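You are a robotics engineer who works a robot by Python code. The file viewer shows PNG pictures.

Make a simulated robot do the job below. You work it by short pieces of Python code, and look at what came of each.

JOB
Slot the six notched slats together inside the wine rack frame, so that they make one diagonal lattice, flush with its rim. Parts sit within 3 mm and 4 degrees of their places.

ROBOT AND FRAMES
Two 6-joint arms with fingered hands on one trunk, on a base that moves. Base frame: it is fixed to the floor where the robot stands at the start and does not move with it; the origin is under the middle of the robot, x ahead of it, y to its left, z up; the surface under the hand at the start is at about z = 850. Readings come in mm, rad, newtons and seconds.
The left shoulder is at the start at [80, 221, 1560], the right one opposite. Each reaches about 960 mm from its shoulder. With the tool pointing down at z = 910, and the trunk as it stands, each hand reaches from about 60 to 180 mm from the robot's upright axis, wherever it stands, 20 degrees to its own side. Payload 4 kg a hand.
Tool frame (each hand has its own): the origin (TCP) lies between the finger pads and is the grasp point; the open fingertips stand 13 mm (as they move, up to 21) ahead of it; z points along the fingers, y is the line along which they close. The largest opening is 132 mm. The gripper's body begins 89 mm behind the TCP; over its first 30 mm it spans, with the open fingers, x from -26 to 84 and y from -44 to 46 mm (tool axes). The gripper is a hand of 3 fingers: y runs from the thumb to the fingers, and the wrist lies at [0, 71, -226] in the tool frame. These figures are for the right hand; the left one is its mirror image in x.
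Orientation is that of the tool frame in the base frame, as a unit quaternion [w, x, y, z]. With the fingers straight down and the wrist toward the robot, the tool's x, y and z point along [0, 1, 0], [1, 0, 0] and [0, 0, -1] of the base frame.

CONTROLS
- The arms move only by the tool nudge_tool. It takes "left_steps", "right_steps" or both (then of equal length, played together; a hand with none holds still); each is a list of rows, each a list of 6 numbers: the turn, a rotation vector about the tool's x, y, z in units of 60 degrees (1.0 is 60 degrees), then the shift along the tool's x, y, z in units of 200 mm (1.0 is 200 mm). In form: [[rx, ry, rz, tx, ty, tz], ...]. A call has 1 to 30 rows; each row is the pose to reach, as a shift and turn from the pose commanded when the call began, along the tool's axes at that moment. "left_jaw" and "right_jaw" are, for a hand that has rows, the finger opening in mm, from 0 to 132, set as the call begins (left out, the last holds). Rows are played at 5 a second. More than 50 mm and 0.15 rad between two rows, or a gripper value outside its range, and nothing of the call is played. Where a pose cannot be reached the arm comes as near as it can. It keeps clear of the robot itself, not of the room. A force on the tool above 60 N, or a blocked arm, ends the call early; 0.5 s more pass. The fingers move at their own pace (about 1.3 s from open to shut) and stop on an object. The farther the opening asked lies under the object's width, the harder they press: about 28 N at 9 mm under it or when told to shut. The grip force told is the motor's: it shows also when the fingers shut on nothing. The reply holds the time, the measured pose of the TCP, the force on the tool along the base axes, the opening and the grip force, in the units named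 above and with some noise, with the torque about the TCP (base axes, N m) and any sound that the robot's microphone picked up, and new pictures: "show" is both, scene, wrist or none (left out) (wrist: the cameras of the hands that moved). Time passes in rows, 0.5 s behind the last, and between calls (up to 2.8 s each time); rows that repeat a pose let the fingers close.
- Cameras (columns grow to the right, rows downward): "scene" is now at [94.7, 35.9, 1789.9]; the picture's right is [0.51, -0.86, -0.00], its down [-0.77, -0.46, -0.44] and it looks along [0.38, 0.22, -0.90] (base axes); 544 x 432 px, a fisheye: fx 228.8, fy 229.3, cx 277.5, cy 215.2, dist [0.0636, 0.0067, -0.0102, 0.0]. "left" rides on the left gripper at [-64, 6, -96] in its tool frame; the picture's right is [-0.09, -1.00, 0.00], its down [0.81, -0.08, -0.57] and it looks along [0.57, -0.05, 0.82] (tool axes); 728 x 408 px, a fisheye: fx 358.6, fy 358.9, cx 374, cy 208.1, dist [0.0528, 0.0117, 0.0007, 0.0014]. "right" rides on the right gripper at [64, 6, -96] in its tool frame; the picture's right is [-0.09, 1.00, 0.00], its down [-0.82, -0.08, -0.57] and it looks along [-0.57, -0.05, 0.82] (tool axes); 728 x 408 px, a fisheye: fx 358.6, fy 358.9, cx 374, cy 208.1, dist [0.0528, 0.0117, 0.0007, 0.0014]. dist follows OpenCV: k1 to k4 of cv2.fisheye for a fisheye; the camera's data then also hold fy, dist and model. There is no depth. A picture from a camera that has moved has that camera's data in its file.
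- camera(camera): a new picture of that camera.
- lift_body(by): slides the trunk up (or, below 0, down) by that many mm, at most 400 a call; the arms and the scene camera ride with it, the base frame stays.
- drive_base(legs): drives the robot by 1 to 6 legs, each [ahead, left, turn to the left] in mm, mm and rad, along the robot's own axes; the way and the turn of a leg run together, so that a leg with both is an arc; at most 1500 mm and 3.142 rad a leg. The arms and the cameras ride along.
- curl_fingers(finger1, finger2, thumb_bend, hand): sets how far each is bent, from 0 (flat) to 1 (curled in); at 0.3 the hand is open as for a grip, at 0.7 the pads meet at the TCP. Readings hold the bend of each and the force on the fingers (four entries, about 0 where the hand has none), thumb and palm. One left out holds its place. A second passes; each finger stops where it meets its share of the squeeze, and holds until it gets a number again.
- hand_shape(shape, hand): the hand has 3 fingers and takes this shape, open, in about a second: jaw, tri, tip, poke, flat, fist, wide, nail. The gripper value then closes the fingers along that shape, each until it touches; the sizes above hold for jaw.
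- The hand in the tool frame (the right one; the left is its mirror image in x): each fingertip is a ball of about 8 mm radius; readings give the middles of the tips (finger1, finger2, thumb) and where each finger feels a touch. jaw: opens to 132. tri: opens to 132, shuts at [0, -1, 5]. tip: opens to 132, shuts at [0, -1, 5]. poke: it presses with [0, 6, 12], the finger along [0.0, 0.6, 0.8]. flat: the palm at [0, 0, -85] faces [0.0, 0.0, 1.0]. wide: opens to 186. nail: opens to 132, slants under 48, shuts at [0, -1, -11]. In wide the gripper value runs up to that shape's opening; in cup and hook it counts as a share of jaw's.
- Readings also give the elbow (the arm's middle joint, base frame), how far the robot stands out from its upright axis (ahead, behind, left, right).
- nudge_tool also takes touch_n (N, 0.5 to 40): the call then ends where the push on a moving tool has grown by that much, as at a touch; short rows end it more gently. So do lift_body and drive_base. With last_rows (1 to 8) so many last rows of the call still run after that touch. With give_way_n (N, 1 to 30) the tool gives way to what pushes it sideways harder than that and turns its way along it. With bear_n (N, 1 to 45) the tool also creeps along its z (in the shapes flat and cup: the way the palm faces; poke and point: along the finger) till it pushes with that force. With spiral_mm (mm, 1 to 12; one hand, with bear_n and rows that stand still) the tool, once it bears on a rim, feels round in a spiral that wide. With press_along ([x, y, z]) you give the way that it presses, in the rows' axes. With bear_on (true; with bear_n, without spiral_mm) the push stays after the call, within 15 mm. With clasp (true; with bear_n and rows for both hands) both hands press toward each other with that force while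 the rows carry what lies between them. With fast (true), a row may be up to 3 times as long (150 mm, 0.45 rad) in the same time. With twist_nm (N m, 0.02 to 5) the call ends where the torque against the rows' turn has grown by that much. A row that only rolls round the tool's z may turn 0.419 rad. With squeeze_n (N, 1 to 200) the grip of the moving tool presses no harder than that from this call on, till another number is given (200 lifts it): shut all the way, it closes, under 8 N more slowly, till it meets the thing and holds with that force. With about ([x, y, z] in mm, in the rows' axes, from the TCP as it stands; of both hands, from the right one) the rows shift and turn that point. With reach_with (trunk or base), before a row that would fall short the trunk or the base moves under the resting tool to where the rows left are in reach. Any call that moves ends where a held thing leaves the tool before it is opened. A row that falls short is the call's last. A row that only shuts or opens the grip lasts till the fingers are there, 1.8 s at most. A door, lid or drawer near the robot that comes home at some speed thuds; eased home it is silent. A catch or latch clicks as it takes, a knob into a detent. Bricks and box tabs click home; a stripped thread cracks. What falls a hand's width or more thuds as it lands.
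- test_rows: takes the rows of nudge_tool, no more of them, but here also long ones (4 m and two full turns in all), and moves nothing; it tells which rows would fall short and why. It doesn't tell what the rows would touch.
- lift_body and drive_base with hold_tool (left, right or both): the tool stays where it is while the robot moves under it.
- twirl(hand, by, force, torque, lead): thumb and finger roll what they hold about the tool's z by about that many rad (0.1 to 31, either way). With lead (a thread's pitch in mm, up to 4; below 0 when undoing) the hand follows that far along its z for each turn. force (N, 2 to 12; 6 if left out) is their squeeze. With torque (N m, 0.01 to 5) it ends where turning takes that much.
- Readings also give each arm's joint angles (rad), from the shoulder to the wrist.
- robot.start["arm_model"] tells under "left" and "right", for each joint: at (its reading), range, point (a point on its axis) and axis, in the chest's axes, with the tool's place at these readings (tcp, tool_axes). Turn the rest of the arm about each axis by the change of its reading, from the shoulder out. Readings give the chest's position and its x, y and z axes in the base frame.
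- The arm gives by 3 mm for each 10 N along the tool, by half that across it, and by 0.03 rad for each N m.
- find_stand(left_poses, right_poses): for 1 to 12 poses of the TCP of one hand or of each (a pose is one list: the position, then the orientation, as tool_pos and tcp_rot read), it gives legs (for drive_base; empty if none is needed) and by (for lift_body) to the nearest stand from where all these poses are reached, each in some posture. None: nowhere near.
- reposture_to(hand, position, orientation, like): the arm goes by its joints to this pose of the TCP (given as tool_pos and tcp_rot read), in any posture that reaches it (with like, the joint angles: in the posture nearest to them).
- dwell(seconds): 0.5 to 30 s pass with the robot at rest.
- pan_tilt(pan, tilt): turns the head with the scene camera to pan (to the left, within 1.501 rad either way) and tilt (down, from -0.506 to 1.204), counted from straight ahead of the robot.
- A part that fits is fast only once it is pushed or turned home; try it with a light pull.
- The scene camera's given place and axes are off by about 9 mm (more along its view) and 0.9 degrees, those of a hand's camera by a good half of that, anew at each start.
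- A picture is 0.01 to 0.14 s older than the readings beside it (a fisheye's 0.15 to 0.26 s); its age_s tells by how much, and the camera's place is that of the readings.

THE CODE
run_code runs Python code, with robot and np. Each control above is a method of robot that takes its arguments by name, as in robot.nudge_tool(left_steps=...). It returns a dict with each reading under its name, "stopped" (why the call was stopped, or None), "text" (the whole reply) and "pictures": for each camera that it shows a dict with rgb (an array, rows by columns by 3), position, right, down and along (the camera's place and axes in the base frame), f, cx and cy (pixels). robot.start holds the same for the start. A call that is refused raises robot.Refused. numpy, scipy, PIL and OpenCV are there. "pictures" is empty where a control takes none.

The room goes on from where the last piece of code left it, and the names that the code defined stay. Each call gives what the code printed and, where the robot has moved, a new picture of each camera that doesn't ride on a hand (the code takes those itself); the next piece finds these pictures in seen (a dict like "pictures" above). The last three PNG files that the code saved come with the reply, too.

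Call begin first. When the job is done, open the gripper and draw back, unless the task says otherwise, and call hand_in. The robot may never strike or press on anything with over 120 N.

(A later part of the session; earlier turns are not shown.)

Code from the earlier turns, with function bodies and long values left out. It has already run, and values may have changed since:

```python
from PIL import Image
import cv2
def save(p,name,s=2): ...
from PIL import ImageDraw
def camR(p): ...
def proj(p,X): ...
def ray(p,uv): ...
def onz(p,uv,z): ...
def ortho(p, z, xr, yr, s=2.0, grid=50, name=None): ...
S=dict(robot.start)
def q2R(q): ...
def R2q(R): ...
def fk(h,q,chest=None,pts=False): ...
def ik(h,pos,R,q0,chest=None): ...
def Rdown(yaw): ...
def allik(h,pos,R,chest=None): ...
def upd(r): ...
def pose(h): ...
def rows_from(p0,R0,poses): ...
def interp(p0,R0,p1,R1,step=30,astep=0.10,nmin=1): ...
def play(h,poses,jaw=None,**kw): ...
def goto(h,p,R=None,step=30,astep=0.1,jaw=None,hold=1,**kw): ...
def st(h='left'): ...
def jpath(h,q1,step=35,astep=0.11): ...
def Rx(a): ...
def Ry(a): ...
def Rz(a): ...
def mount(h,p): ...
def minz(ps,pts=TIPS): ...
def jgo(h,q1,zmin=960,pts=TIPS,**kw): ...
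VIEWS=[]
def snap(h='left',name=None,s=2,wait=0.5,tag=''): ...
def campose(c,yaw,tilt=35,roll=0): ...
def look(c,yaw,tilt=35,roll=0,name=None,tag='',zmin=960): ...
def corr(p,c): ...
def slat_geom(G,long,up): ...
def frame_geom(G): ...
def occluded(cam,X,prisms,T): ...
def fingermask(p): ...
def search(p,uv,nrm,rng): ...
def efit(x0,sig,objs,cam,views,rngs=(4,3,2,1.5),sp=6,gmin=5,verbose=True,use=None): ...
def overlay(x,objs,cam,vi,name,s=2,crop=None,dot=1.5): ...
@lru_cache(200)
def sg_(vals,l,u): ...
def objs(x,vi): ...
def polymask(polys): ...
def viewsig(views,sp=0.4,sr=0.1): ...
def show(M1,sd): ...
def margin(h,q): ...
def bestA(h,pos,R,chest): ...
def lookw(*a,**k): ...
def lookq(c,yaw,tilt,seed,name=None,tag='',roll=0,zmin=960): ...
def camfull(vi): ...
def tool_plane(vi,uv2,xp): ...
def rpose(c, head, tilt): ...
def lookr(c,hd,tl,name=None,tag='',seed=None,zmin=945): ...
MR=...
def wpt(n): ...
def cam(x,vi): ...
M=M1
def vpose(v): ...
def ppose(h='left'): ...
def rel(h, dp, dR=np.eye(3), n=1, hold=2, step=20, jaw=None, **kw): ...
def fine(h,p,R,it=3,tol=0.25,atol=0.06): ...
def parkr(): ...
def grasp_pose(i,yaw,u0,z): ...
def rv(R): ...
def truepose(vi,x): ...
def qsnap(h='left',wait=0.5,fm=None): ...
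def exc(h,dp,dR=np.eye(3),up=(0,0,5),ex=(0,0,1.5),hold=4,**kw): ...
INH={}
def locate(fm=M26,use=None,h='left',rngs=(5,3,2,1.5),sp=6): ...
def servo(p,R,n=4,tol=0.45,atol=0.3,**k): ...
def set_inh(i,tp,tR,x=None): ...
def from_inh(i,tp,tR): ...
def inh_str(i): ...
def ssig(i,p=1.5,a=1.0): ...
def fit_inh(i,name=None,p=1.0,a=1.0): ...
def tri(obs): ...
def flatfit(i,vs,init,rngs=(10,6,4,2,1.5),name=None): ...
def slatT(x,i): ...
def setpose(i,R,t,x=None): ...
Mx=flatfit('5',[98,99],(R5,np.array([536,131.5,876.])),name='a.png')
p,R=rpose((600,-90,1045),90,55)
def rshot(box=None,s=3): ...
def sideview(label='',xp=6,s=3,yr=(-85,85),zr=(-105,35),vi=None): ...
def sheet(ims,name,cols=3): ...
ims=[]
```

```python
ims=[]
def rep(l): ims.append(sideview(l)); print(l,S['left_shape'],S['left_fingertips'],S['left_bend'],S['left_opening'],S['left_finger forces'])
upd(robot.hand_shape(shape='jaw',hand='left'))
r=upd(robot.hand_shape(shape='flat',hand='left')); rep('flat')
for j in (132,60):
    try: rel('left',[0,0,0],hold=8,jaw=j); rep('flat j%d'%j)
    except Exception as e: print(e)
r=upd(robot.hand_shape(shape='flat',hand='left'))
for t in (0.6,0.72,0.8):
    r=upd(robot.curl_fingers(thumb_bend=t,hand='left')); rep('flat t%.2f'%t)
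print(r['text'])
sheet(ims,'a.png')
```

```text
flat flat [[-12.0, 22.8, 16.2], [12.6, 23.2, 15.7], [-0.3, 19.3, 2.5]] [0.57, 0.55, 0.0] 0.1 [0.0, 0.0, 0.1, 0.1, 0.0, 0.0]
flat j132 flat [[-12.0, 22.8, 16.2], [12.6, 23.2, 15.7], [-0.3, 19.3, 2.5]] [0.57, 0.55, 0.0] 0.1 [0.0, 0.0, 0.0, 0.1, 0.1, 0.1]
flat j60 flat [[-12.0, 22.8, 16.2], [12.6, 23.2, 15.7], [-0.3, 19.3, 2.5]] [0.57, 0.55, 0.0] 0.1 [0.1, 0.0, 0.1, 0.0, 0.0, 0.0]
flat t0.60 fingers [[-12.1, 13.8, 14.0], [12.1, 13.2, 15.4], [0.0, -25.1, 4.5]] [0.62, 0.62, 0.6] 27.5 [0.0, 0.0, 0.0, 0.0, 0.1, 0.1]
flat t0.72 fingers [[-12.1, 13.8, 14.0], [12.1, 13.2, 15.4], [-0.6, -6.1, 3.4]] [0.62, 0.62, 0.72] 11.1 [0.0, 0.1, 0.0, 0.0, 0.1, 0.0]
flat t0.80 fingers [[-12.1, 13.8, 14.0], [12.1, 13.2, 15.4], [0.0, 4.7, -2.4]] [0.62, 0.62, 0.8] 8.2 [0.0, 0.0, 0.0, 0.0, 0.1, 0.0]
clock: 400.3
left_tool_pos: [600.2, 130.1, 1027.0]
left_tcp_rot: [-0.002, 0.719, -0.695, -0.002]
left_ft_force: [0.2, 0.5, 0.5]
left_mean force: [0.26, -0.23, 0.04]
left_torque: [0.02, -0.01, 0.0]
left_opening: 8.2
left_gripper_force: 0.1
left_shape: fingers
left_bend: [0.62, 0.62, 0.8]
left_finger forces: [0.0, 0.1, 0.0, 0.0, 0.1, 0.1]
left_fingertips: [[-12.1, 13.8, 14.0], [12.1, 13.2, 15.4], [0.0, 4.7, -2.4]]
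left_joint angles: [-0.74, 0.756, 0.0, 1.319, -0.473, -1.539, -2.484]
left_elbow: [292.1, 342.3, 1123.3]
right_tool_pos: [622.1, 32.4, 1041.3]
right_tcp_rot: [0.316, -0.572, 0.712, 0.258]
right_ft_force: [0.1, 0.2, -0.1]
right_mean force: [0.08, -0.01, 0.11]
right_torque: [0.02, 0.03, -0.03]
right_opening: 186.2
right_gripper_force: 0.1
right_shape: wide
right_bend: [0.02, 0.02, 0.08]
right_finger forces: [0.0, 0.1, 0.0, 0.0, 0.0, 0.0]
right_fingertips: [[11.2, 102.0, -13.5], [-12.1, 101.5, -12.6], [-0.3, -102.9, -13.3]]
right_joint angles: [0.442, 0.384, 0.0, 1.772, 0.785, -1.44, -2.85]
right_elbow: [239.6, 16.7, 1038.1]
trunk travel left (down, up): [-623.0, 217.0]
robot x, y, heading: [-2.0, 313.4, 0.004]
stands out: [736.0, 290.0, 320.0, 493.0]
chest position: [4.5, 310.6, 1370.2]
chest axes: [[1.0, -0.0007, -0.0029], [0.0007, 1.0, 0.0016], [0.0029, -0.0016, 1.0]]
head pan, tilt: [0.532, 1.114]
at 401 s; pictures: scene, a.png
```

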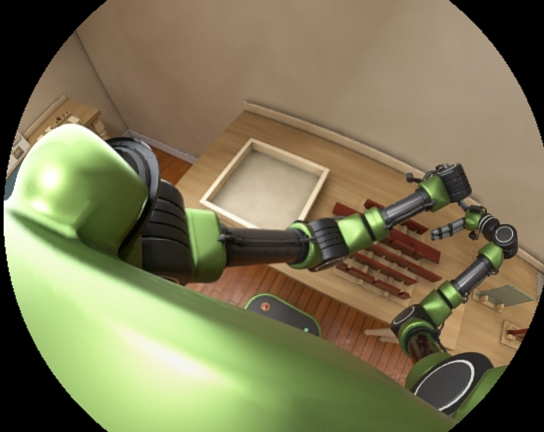

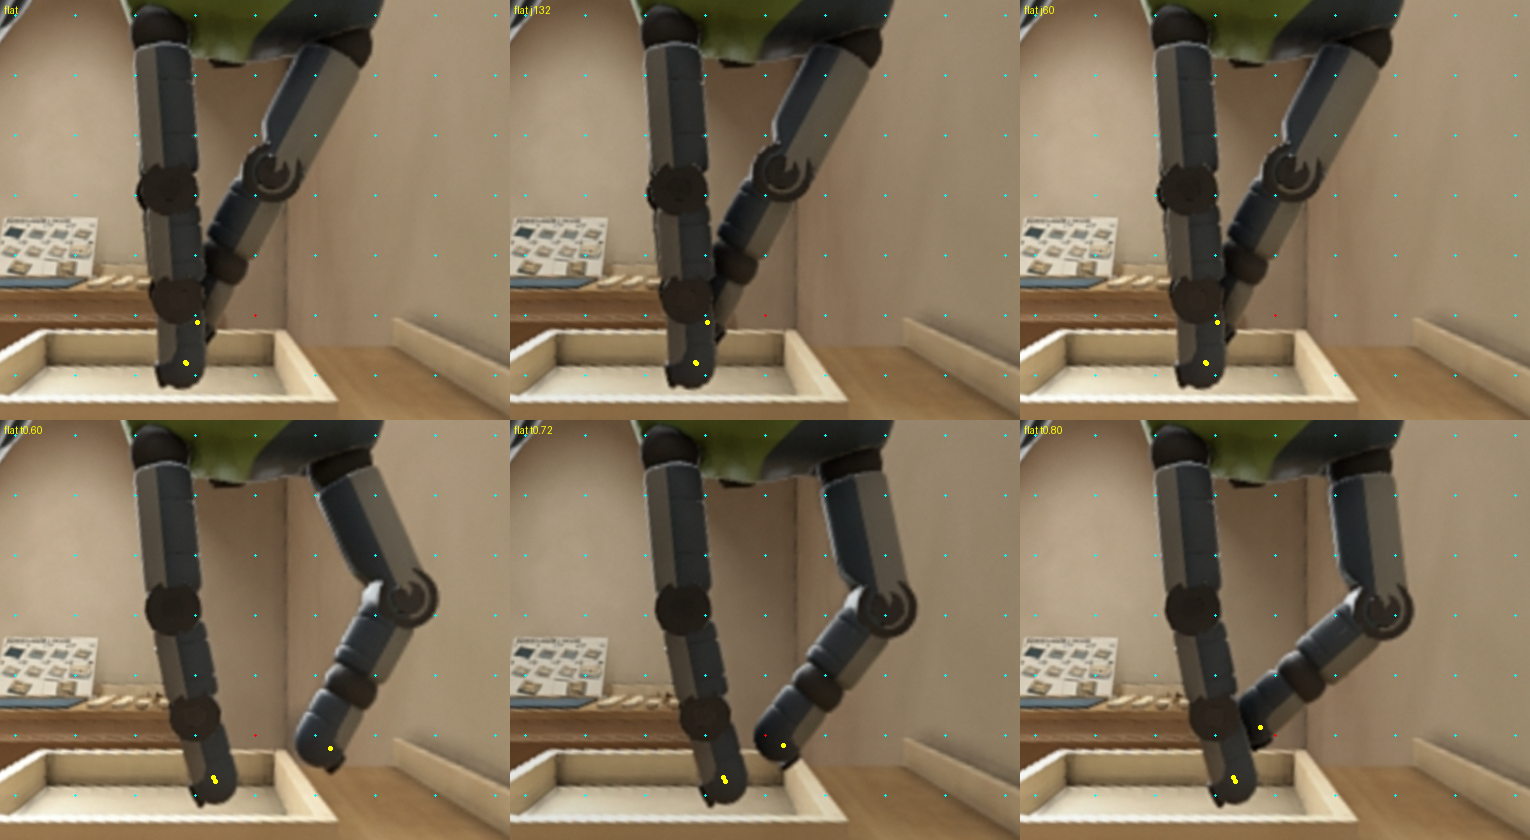

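```python
upd(robot.curl_fingers(thumb_bend=0.58,hand='left'))
upd(robot.drive_base(legs=[[0,-110,0]])); st(); st('right')
TILT=13
def book_pose(c,yaw,u0,ztop,depth=31,gap=0.0,tilt=None):
    # c: slat centre xy; finger-tip centre is 'depth' under the top, its surface 'gap' off the slat's face
    R0=Rdown(yaw); R=R0@Rx(-(TILT if tilt is None else tilt))
    tip=np.array([c[0],c[1],ztop-depth])+R0[:,0]*u0+R0[:,1]*(6+8+gap)
    return tip-R@np.array([0,13.5,14.7]),R
gp,gR=book_pose((M['6x'],M['6y']),182.08,0,907,gap=4)
print(gp,ik('left',gp,gR,S['left_joint angles']))
goto('left',gp+[0,0,110],gR); goto('left',gp+[0,0,55],gR); st()
v=lookr((625,-110,1010),82,33,tag='hand',seed=[0.4,0.4,0,1.7,0.9,-1.5,-2.8],zmin=930); st('right')
rshot(s=2).save('a.png'); v=snap(name='b.png')
```

```text
left t=404 pos [ 598.6   18.9 1029.6] yaw -177.89 z [-0.     0.006 -1.   ] F [-0.3, -0.3, 0.4] T [0.03, 0.0, -0.03] open 32.1 grip 0.1 q [-0.74  0.76  0.    1.32 -0.47 -1.54 -2.48]
right t=404 pos [ 621.5  -76.2 1041.5] yaw 167.82 z [ 0.155  0.728 -0.668] F [0.3, 0.1, -0.7] T [0.01, 0.02, 0.01] open 186.2 grip 0.1 q [ 0.44  0.39  0.    1.77  0.78 -1.44 -2.85]
[637.118 124.63  887.286] (array([-0.502,  0.707,  0.   ,  1.01 , -0.241, -1.311, -2.588]), np.float64(1.9000993752049658e-13))
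left t=407 pos [636.9 123.3 942.9] yaw -177.93 z [-0.225 -0.004 -0.974] F [-0.2, -0.4, 0.1] T [0.0, 0.0, -0.01] open 32.1 grip 0.0 q [-0.51  0.72  0.    1.16 -0.24 -1.47 -2.62]
view 119 hand [ 630.5 -109.5 1008. ]
right t=409 pos [649.9  -6.4 960.8] yaw 172.15 z [ 0.074  0.538 -0.84 ] F [-0.3, -1.2, 0.1] T [-0.01, -0.01, -0.02] open 186.2 grip 0.1 q [ 0.2   0.36  0.    1.68  0.49 -1.31 -2.94]
view 120  [ 650.1  187.2 1037.4]
at 410 s; pictures: scene, a.png, b.png
```

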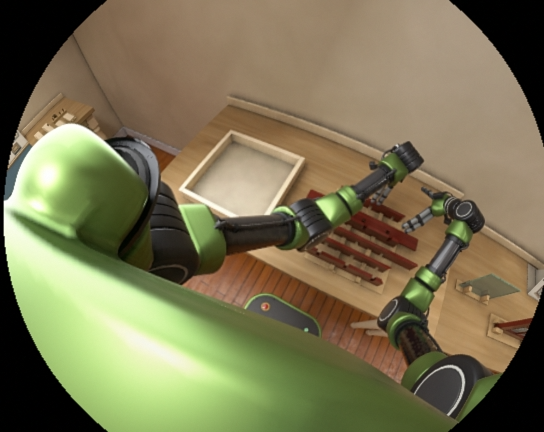

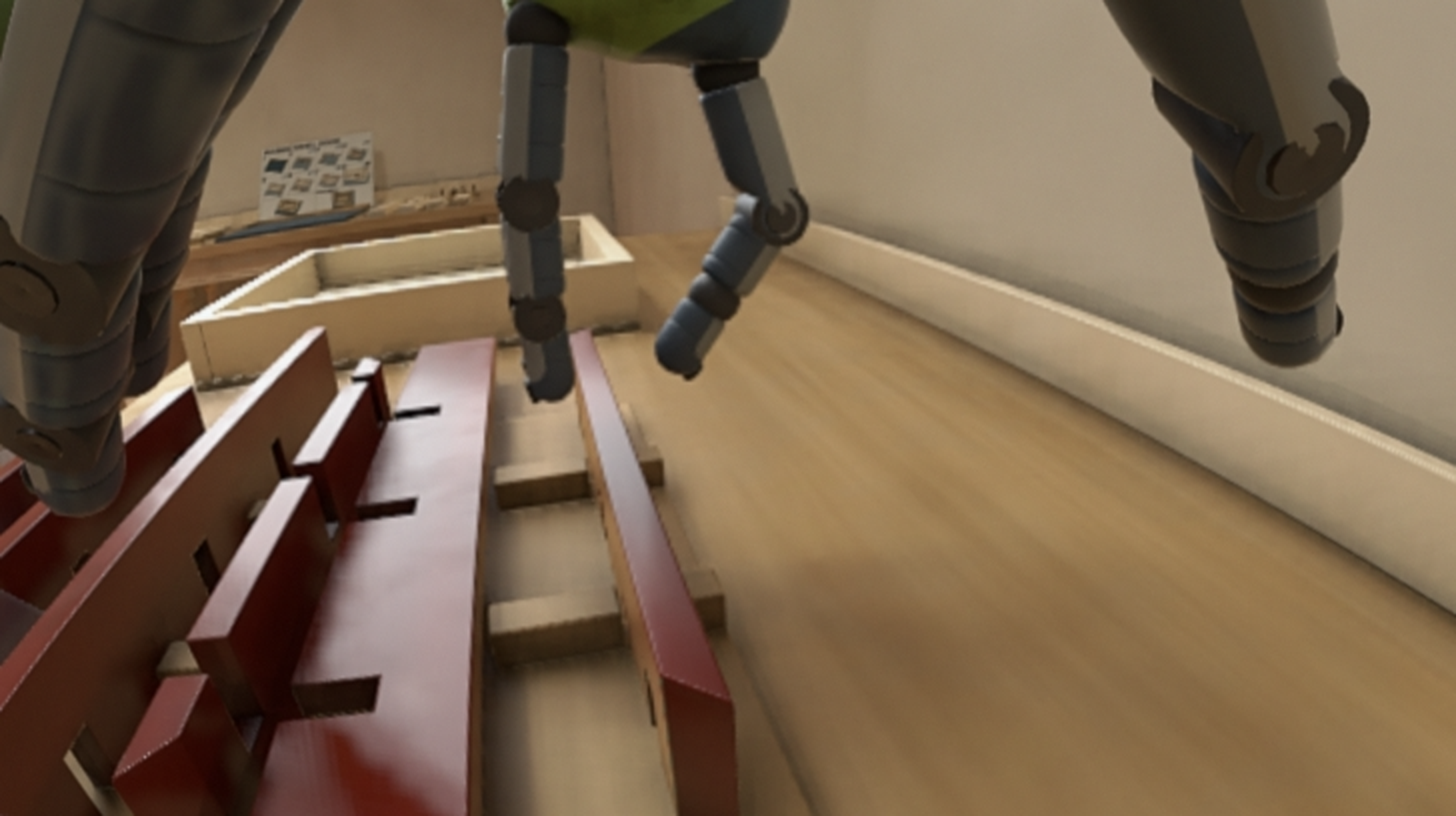

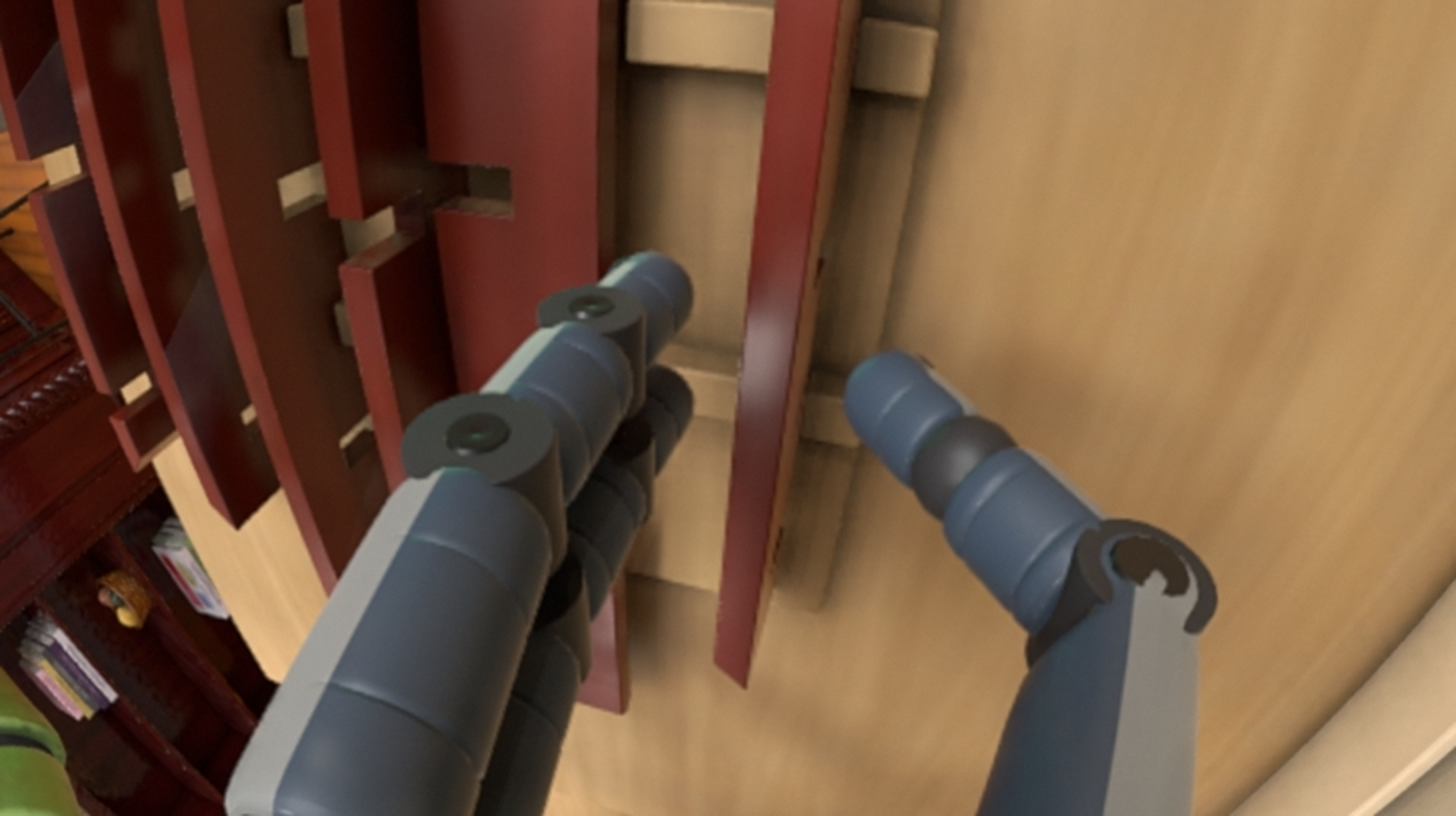

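```python
def hand_spheres():
    f1,f2,th=[np.array(t) for t in S['left_fingertips']]; ch=[]
    flat=f1[2]>10
    for f in (f1,f2):
        if flat: ch.append([(np.array([f[0],32,-93]),12),(np.array([f[0],27+(f[1]-13.5)*.45,-42]),12),(f+[0,6.5,-20.7],11),(f+[0,0,1],10)])
        else: ch.append([(np.array([f[0],32,-93]),12),(np.array([f[0],42+(f[1]-12)*.42,-43]),13),(f+[0,15-(f[1]-12)*.12,-17],12),(f+[0,0,2],10)])
    ch.append([(np.array([0,-28,-88.]),12),(np.array([0,-42+(th[1]+10)*.45,-42]),13.5),(th+[0,-1,2],10)])
    ch.append([(np.array([0,-15,-118.]),32),(np.array([0,15,-118.]),32),(np.array([0,71,-226.]),45)])
    out=[]
    for c in ch:
        for (a,ra),(b,rb) in zip(c[:-1],c[1:]):
            for t in np.linspace(0,1,14): out.append((a+(b-a)*t,ra+(rb-ra)*t))
    return out
def handmask(vi):
    v=VIEWS[vi]; p=cam(M,vi); tp,tR=pose('left'); hs=hand_spheres()
    if v['hand']=='left': tp,tR=vpose(v); hs=hs[:-28]
    key='rays_'+v['hand']
    if key not in globals():
        U,V=np.meshgrid(np.arange(0,728,2)+.5,np.arange(0,408,2)+.5); globals()[key]=(ray(p,np.stack([U,V],-1))@camR(p).T).astype(np.float32)
    D=globals()[key]; m=np.zeros(D.shape[:2],bool); Rc=camR(p)
    for c,r in hs:
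        x=Rc@(tp+tR@c-p['position']); d=np.linalg.norm(x)
        if d>r: m|=(D@(x/d).astype(np.float32))>np.sqrt(1-(r/d)**2)
    m=cv2.dilate(cv2.resize(m.astype(np.uint8),(728,408),interpolation=cv2.INTER_NEAREST),np.ones((5,5),np.uint8))>0
    return m|MR if v['hand']=='right' else m
def gsnap(h='left',wait=0.5):
    vi=qsnap(h,wait); VIEWS[vi]['fm']=handmask(vi); return vi
def locate(use=None,rngs=(5,3,2,1.5),sp=6,fm=None):
    vi=gsnap()
    Mx,sd,_=efit(M,viewsig([vi],1,.2),objs,cam,[vi],rngs=rngs,use=use or (lambda n,v:True),verbose=False,sp=sp)
    return truepose(vi,Mx)+(vi,Mx)
gp,gR=book_pose((M['6x'],M['6y']),182.08,30,907,gap=4)
servo(gp+[0,0,50],gR)
r=rel('left',[0,0,-50],step=8,touch_n=4); st(); print(S['left_finger forces'])
vl=gsnap(); vr=gsnap('right',0)
for vi,n in((vl,'a.png'),(vr,'b.png')):
    a=VIEWS[vi]['rgb'].copy(); m=VIEWS[vi]['fm'].astype(np.uint8); a[(cv2.dilate(m,np.ones((3,3),np.uint8))-m)>0]=(0,255,0); save({'rgb':a if vi==vl else a[::-1,::-1]},n)
```

```text
servo [  2.04 -28.52  -5.14] [-0.1   0.03  0.01]
servo [ 0.26 -0.49 -0.34] [-0.12  0.07  0.01]
servo [-0.46 -0.46  0.67] [-0.11  0.04  0.02]
servo [ 0.27 -0.48 -0.27] [-0.13  0.02  0.03]
servo [ 0.12  0.15 -0.3 ] [-0.07  0.05 -0.01]
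STOPPED: stopped in row 9 (left hand): the force on the tool changed by as much as was asked; the commanded pose now lies on the row's line, as far along as the tool got
left t=419 pos [638.1  94.7 889.7] yaw -177.94 z [-0.226 -0.005 -0.974] F [-0.5, 0.3, 0.8] T [0.01, 0.04, 0.0] open 32.1 grip 0.0 q [-0.55  0.76  0.    0.93 -0.26 -1.3  -2.54]
[0.1, 0.5, 0.0, 0.0, 0.0, 0.1]
at 419 s; pictures: scene, a.png, b.png
```

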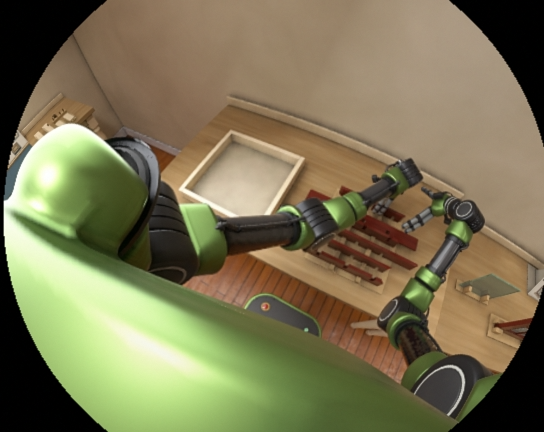

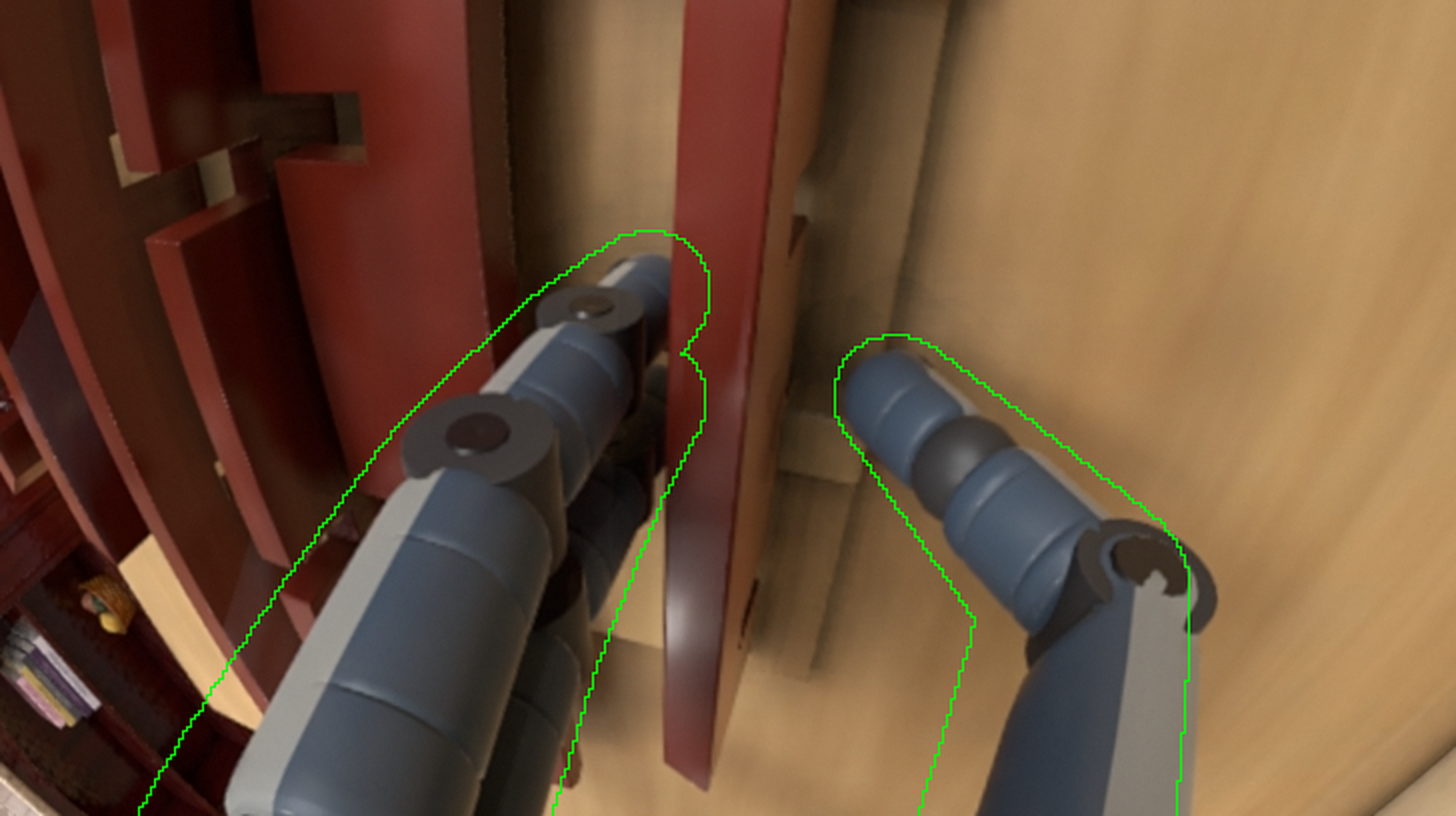

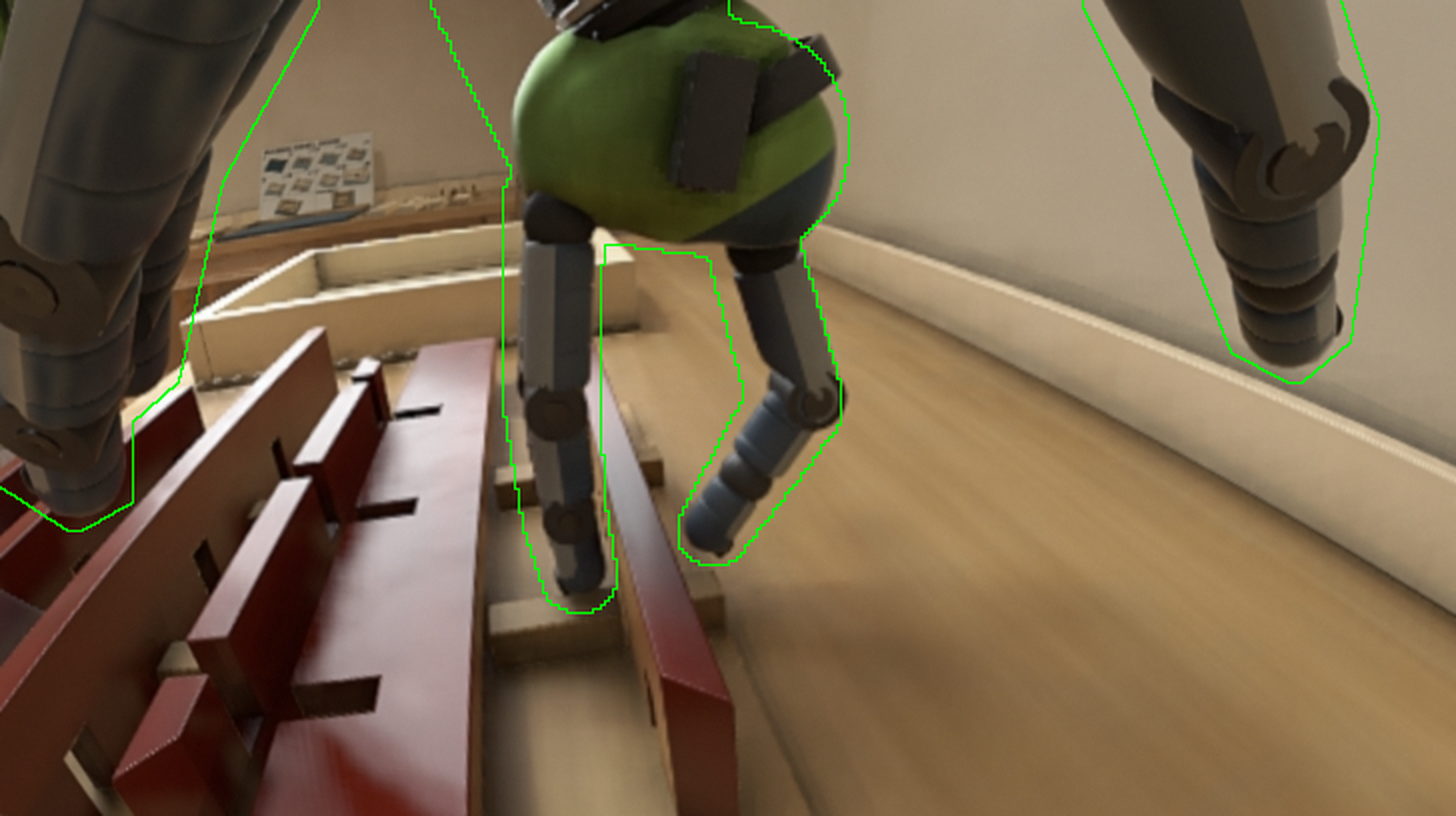

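```python
def ff(l=''):
    upd(robot.dwell(seconds=0.8))
    print(l,'F',S['left_mean force'],'fing',S['left_finger forces'],'tips',S['left_fingertips'],'bend',S['left_bend'],'touch',LAST.get('left_touch'))
LAST={}
def upd(r):
    global LAST
    LAST=r
    for k,v in r.items():
        if k not in('pictures','text'): S[k]=v
    if r.get('stopped'): print('STOPPED:',r['stopped'][:110])
    for ln in r.get('text','').split('\n'):
        if 'sound' in ln or 'heard' in ln: print('SOUND',ln)
    return r
rel('left',[0,0,2.5]); ff('up')
rel('left',-Rdown(182.08)[:,1]*3.5,step=2); ff('side')
for t in (0.66,0.68,0.70,0.72):
    upd(robot.curl_fingers(thumb_bend=t,hand='left')); ff(t)
    if np.hypot(*S['left_mean force'][:2])>4: break
rshot(box=(280,60,520,330),s=4).save('a.png')
```

```text
up F [-0.17, -0.16, -0.05] fing [0.0, 0.1, 0.0, 0.0, 0.0, 0.1] tips [[-12.1, 13.8, 14.0], [12.1, 13.2, 15.4], [0.1, -30.9, 3.5]] bend [0.62, 0.62, 0.57] touch None
side F [-0.01, 0.08, -0.11] fing [0.0, 0.2, 0.0, 0.0, 0.0, 0.0] tips [[-12.1, 13.8, 14.0], [12.1, 13.2, 15.4], [0.1, -30.9, 3.5]] bend [0.62, 0.62, 0.57] touch None
0.66 F [-0.3, -0.25, -0.17] fing [0.1, 0.2, 0.0, 0.1, 0.0, 0.0] tips [[-12.1, 13.8, 14.0], [12.1, 13.2, 15.4], [0.5, -15.5, 4.2]] bend [0.62, 0.62, 0.66] touch None
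0.68 F [0.2, 0.07, 0.16] fing [0.1, 0.4, 0.0, 0.0, 0.5, 0.0] tips [[-12.1, 13.8, 14.0], [12.0, 13.7, 14.6], [0.0, -12.0, 2.2]] bend [0.62, 0.61, 0.67] touch [None, None, [0.4, -4.0, 4.6]]
0.7 F [1.97, 0.05, 0.45] fing [0.7, 1.3, 0.0, 0.0, 2.8, 0.0] tips [[-11.7, 13.9, 15.4], [11.9, 13.8, 14.6], [0.0, -10.8, 3.1]] bend [0.62, 0.61, 0.69] touch [[-12.6, 6.3, 13.8], [10.8, 12.4, -9.7], [0.6, -3.4, 6.9]]
0.72 F [6.32, -0.16, 0.24] fing [4.1, 5.4, 0.0, 0.0, 15.1, 0.0] tips [[-11.5, 18.9, 16.1], [12.4, 20.0, 15.9], [-0.1, -3.6, -0.2]] bend [0.59, 0.58, 0.78] touch [[-11.7, 17.6, -9.6], [11.9, 17.4, -10.4], [0.0, 0.3, 1.8]]
at 430 s; pictures: scene, a.png
```

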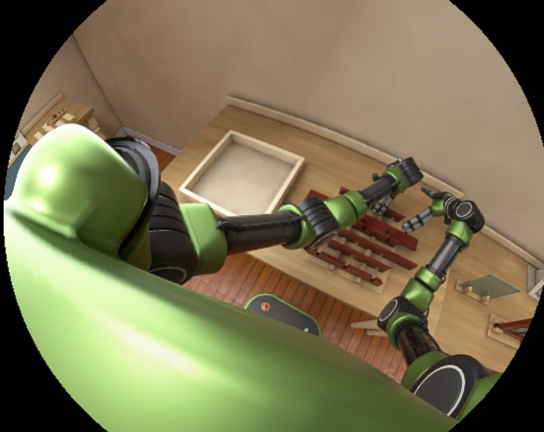

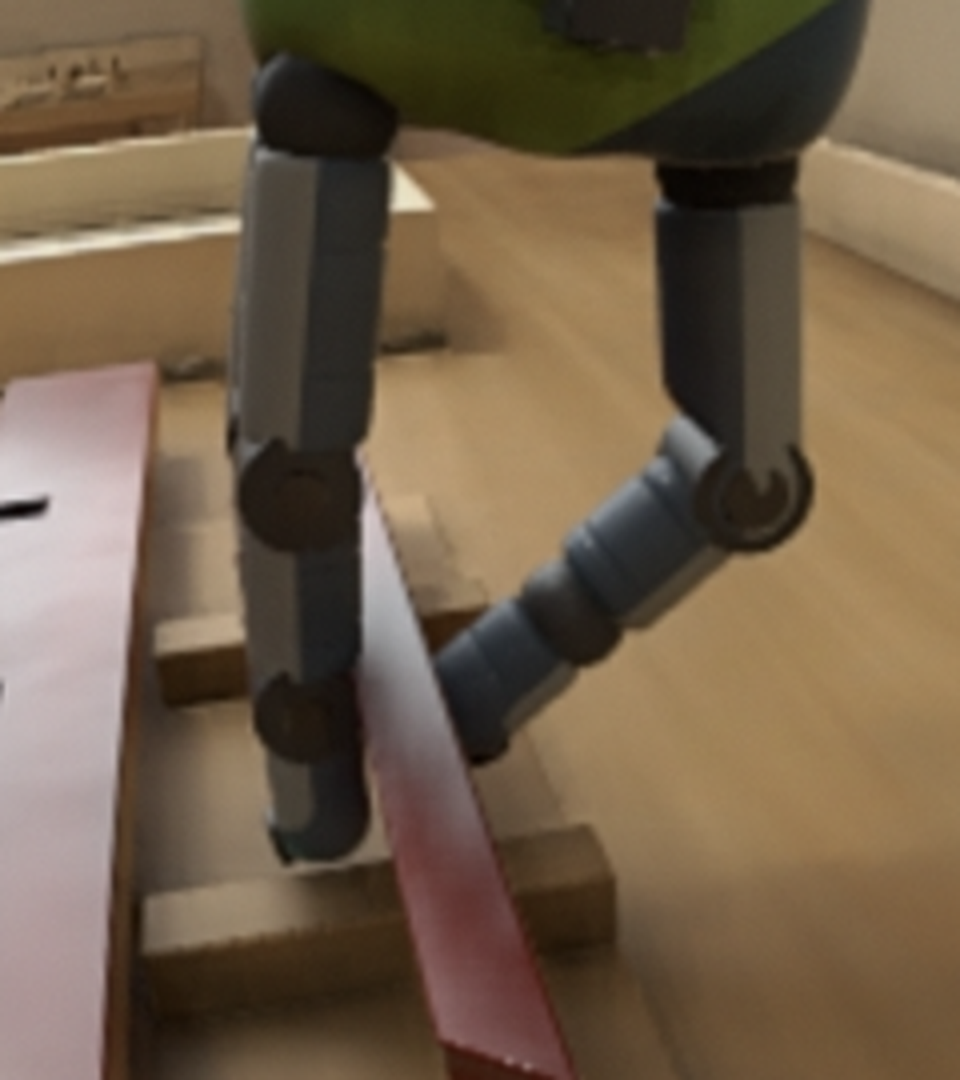

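```python
for k in range(6):
    F=S['left_mean force']
    if abs(F[0])<0.6: break
    rel('left',[np.clip(F[0]*0.4,-2,2)+np.sign(F[0])*.3,0,0]); ff(k)
rshot(box=(280,60,520,330),s=4).save('a.png')
def pair_fit(i,p=2,a=2,rngs=(8,5,3,2,1.5),names=None,right=True,vsig=(1,.15),extra=None,verbose=True):
    vl=gsnap(); vs=[vl]+([gsnap('right',0)] if right else [])
    if i in INH: from_inh(i,*vpose(VIEWS[vl]))
    sig=ssig(i,p,a); sig.update(viewsig(vs,*vsig))
    if extra: sig.update(extra)
    Mx,sd,data=efit(M,sig,objs,cam,vs,rngs=rngs,sp=4,verbose=verbose)
    for k in sig: M[k]=Mx[k]
    tp,tR=truepose(vl,M)
    if i in INH: set_inh(i,tp,tR)
    if verbose: print(i,{k:'%.2f±%.2f'%(M[k],sd[k]) for k in sd if k[0]!='v'},inh_str2(i) if i in INH else '')
    if names:
        for vi,n in zip(vs,names):
            overlay(M,objs,cam,vi,n)
            if VIEWS[vi]['hand']=='right': Image.open(n).rotate(180).save(n)
    return tp,tR,vs
def inh_str2(i):
    R,t=INH[i]; R0=np.round(R); return 'inhand t=%s rot=%s'%(np.round(t,2),np.round(rv(R@R0.T),2))
tp,tR,vs=pair_fit('6',names=['b.png','c.png'])
```

```text
0 F [4.39, 0.73, -0.09] fing [4.0, 5.3, 0.0, 0.0, 13.2, 0.1] tips [[-11.5, 18.9, 16.1], [12.4, 20.0, 15.9], [-0.1, -3.6, -0.2]] bend [0.59, 0.58, 0.79] touch [[-11.9, 18.0, -9.5], [11.8, 18.0, -10.8], [0.2, 1.4, 1.2]]
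1 F [2.29, 0.95, -0.01] fing [4.0, 5.5, 0.0, 0.0, 11.8, 0.0] tips [[-12.5, 20.1, 15.6], [12.4, 20.0, 15.9], [-0.5, -3.0, -1.0]] bend [0.58, 0.58, 0.79] touch [[-11.5, 17.8, -10.5], [11.0, 17.9, -11.1], [0.3, 3.1, 0.5]]
2 F [2.43, -0.06, 0.0] fing [4.1, 5.6, 0.0, 0.0, 11.9, 0.0] tips [[-12.5, 20.1, 15.6], [12.4, 20.0, 15.9], [-0.5, -3.0, -1.0]] bend [0.58, 0.58, 0.8] touch [[-12.8, 18.1, -11.1], [11.4, 18.3, -11.1], [0.1, 3.6, 0.2]]
3 F [1.52, -0.37, 0.23] fing [4.1, 5.8, 0.0, 0.1, 11.6, 0.1] tips [[-12.5, 20.1, 15.6], [12.4, 21.9, 15.8], [-0.6, -2.3, -1.3]] bend [0.58, 0.57, 0.8] touch [[-11.7, 18.7, -9.4], [12.3, 18.4, -11.4], [-0.1, 4.5, 0.8]]
4 F [1.58, 0.48, 0.19] fing [4.3, 6.0, 0.0, 0.0, 11.4, 0.0] tips [[-12.5, 20.1, 15.6], [12.4, 21.9, 15.8], [-0.6, -2.3, -1.3]] bend [0.58, 0.57, 0.8] touch [[-12.6, 19.4, -9.0], [11.3, 18.9, -11.9], [0.4, 4.0, 0.2]]
5 F [0.8, 0.27, 0.05] fing [4.4, 5.9, 0.1, 0.0, 11.1, 0.0] tips [[-11.6, 20.9, 15.9], [12.4, 21.9, 15.8], [0.1, -1.0, -0.9]] bend [0.58, 0.57, 0.8] touch [[-12.1, 19.4, -9.2], [11.5, 19.3, -10.9], [-0.4, 4.7, 0.2]]
n 1190 median|r| 0.24 frac>1: 0.04
6 {'6x': '638.89±0.20', '6y': '124.29±0.20', '6z': '906.91±0.57', '6yaw': '2.18±0.08', '6lean': '-1.73±0.14', '6pitch': '-0.70±0.26'}
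at 441 s; pictures: scene, a.png, b.png, c.png
```

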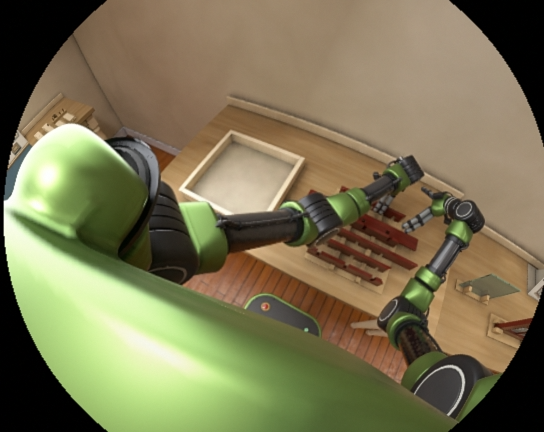

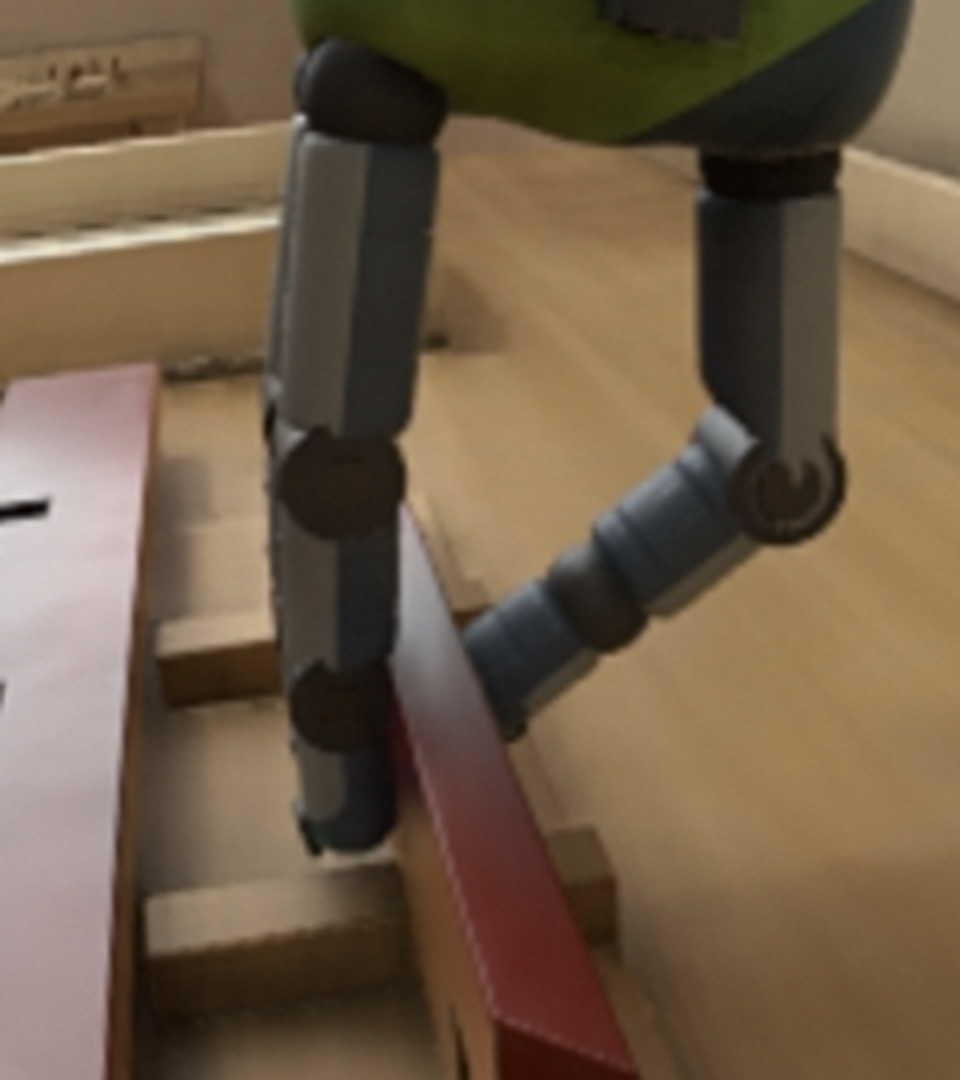

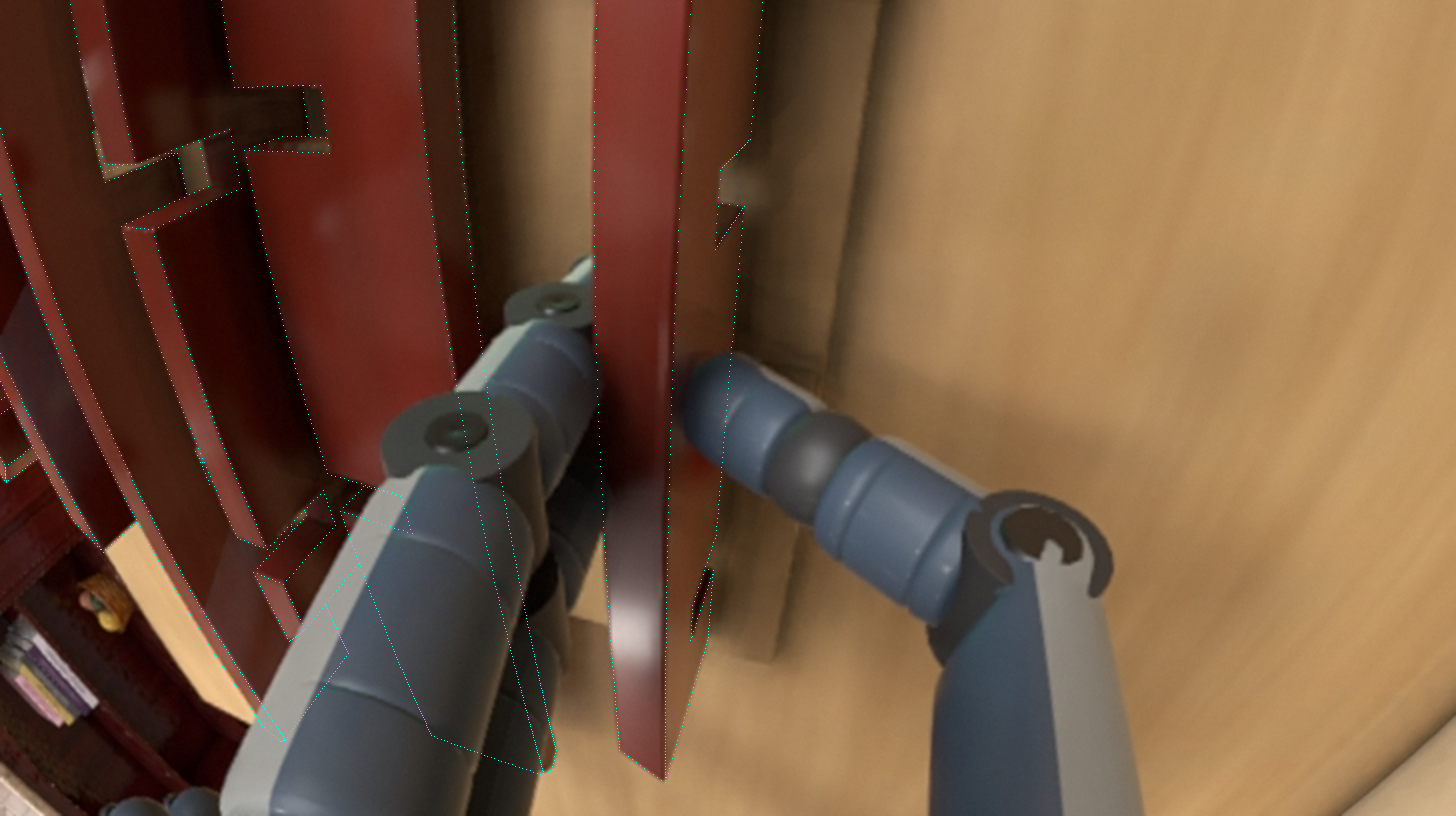

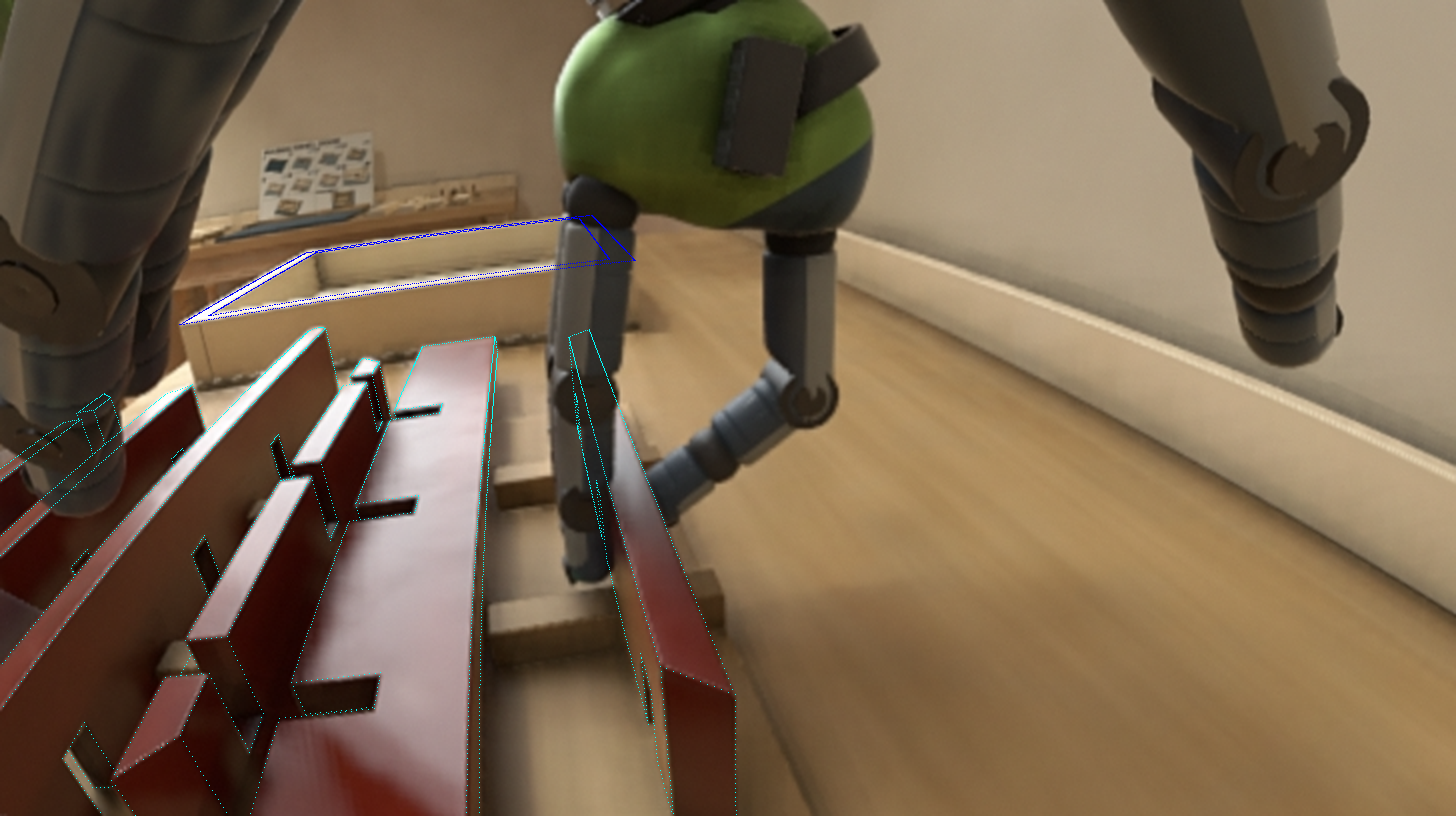

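```python
set_inh('6',tp,tR); print(inh_str2('6'))
rel('left',[0,0,6],step=3); ff('up')
for k in range(4):
    pair_fit('6',p=1,a=1); print('t',S['clock']); upd(robot.dwell(seconds=3))
ff()
```

```text
inhand t=[-30.8   12.62 -13.15] rot=[11.2   0.88 -0.06]
up F [0.01, 0.01, -0.87] fing [4.6, 5.8, 0.0, 0.1, 10.6, 0.0] tips [[-11.6, 20.9, 15.9], [12.4, 21.9, 15.8], [0.1, -1.0, -0.9]] bend [0.58, 0.57, 0.8] touch [[-11.9, 19.6, -8.2], [11.6, 19.5, -10.6], [0.2, 5.1, 0.1]]
n 1216 median|r| 0.23 frac>1: 0.04
6 {'6x': '639.87±0.17', '6y': '124.45±0.21', '6z': '912.68±0.43', '6yaw': '2.16±0.07', '6lean': '-2.66±0.13', '6pitch': '-1.19±0.20'} inhand t=[-30.87  12.64 -13.42] rot=[10.29  1.33  0.01]
t 443.0
n 1203 median|r| 0.23 frac>1: 0.03
6 {'6x': '639.87±0.18', '6y': '124.40±0.21', '6z': '912.73±0.43', '6yaw': '2.14±0.07', '6lean': '-2.66±0.13', '6pitch': '-1.14±0.20'} inhand t=[-30.81  12.64 -13.5 ] rot=[10.29  1.28  0.02]
t 446.5
n 1218 median|r| 0.24 frac>1: 0.04
6 {'6x': '639.87±0.17', '6y': '124.41±0.21', '6z': '912.70±0.43', '6yaw': '2.14±0.07', '6lean': '-2.68±0.13', '6pitch': '-1.15±0.20'} inhand t=[-30.81  12.63 -13.46] rot=[10.27  1.29  0.03]
t 450.0
n 1214 median|r| 0.23 frac>1: 0.04
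6 {'6x': '639.90±0.17', '6y': '124.41±0.21', '6z': '912.73±0.43', '6yaw': '2.14±0.07', '6lean': '-2.66±0.13', '6pitch': '-1.14±0.20'} inhand t=[-30.81  12.64 -13.45] rot=[10.28  1.28  0.03]
t 453.6
 F [-0.11, -0.28, -0.96] fing [4.6, 5.8, 0.1, 0.1, 10.5, 0.0] tips [[-11.6, 20.9, 15.9], [12.4, 21.9, 15.8], [0.1, -1.0, -0.9]] bend [0.58, 0.57, 0.8] touch [[-11.6, 18.6, -8.1], [11.6, 19.6, -9.3], [-0.4, 4.7, 0.1]]
at 457 s; pictures: scene
```

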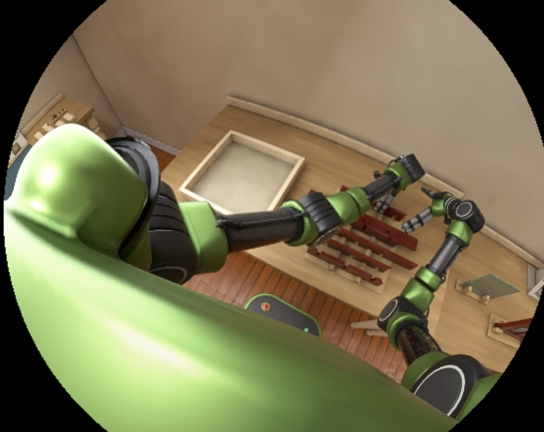

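```python
rel('left',[0,0,-5.5],step=2); ff('down')
upd(robot.curl_fingers(thumb_bend=0.74,hand='left')); ff('.74'); pair_fit('6',p=1,a=1)
```

```text
down F [1.73, -0.08, -0.18] fing [4.6, 5.8, 0.1, 0.1, 11.7, 0.1] tips [[-11.6, 20.9, 15.9], [12.4, 21.9, 15.8], [0.1, -1.0, -0.9]] bend [0.58, 0.57, 0.8] touch [[-11.4, 19.1, -10.2], [11.7, 18.7, -11.2], [0.2, 5.3, -0.6]]
.74 F [0.72, 0.58, 0.23] fing [0.7, 1.1, 0.1, 0.0, 2.5, 0.1] tips [[-12.5, 21.6, 16.1], [12.2, 23.2, 16.2], [0.4, -2.7, 1.2]] bend [0.57, 0.56, 0.74] touch [[-12.9, 19.0, -8.0], [11.5, 18.5, -9.5], [-0.3, 5.1, 2.8]]
n 1175 median|r| 0.24 frac>1: 0.04
6 {'6x': '639.28±0.18', '6y': '124.26±0.20', '6z': '907.22±0.41', '6yaw': '2.02±0.07', '6lean': '-1.64±0.15', '6pitch': '0.43±0.19'} inhand t=[-30.51  12.55 -12.88] rot=[11.29 -0.21 -0.  ]
at 462 s; pictures: scene
```

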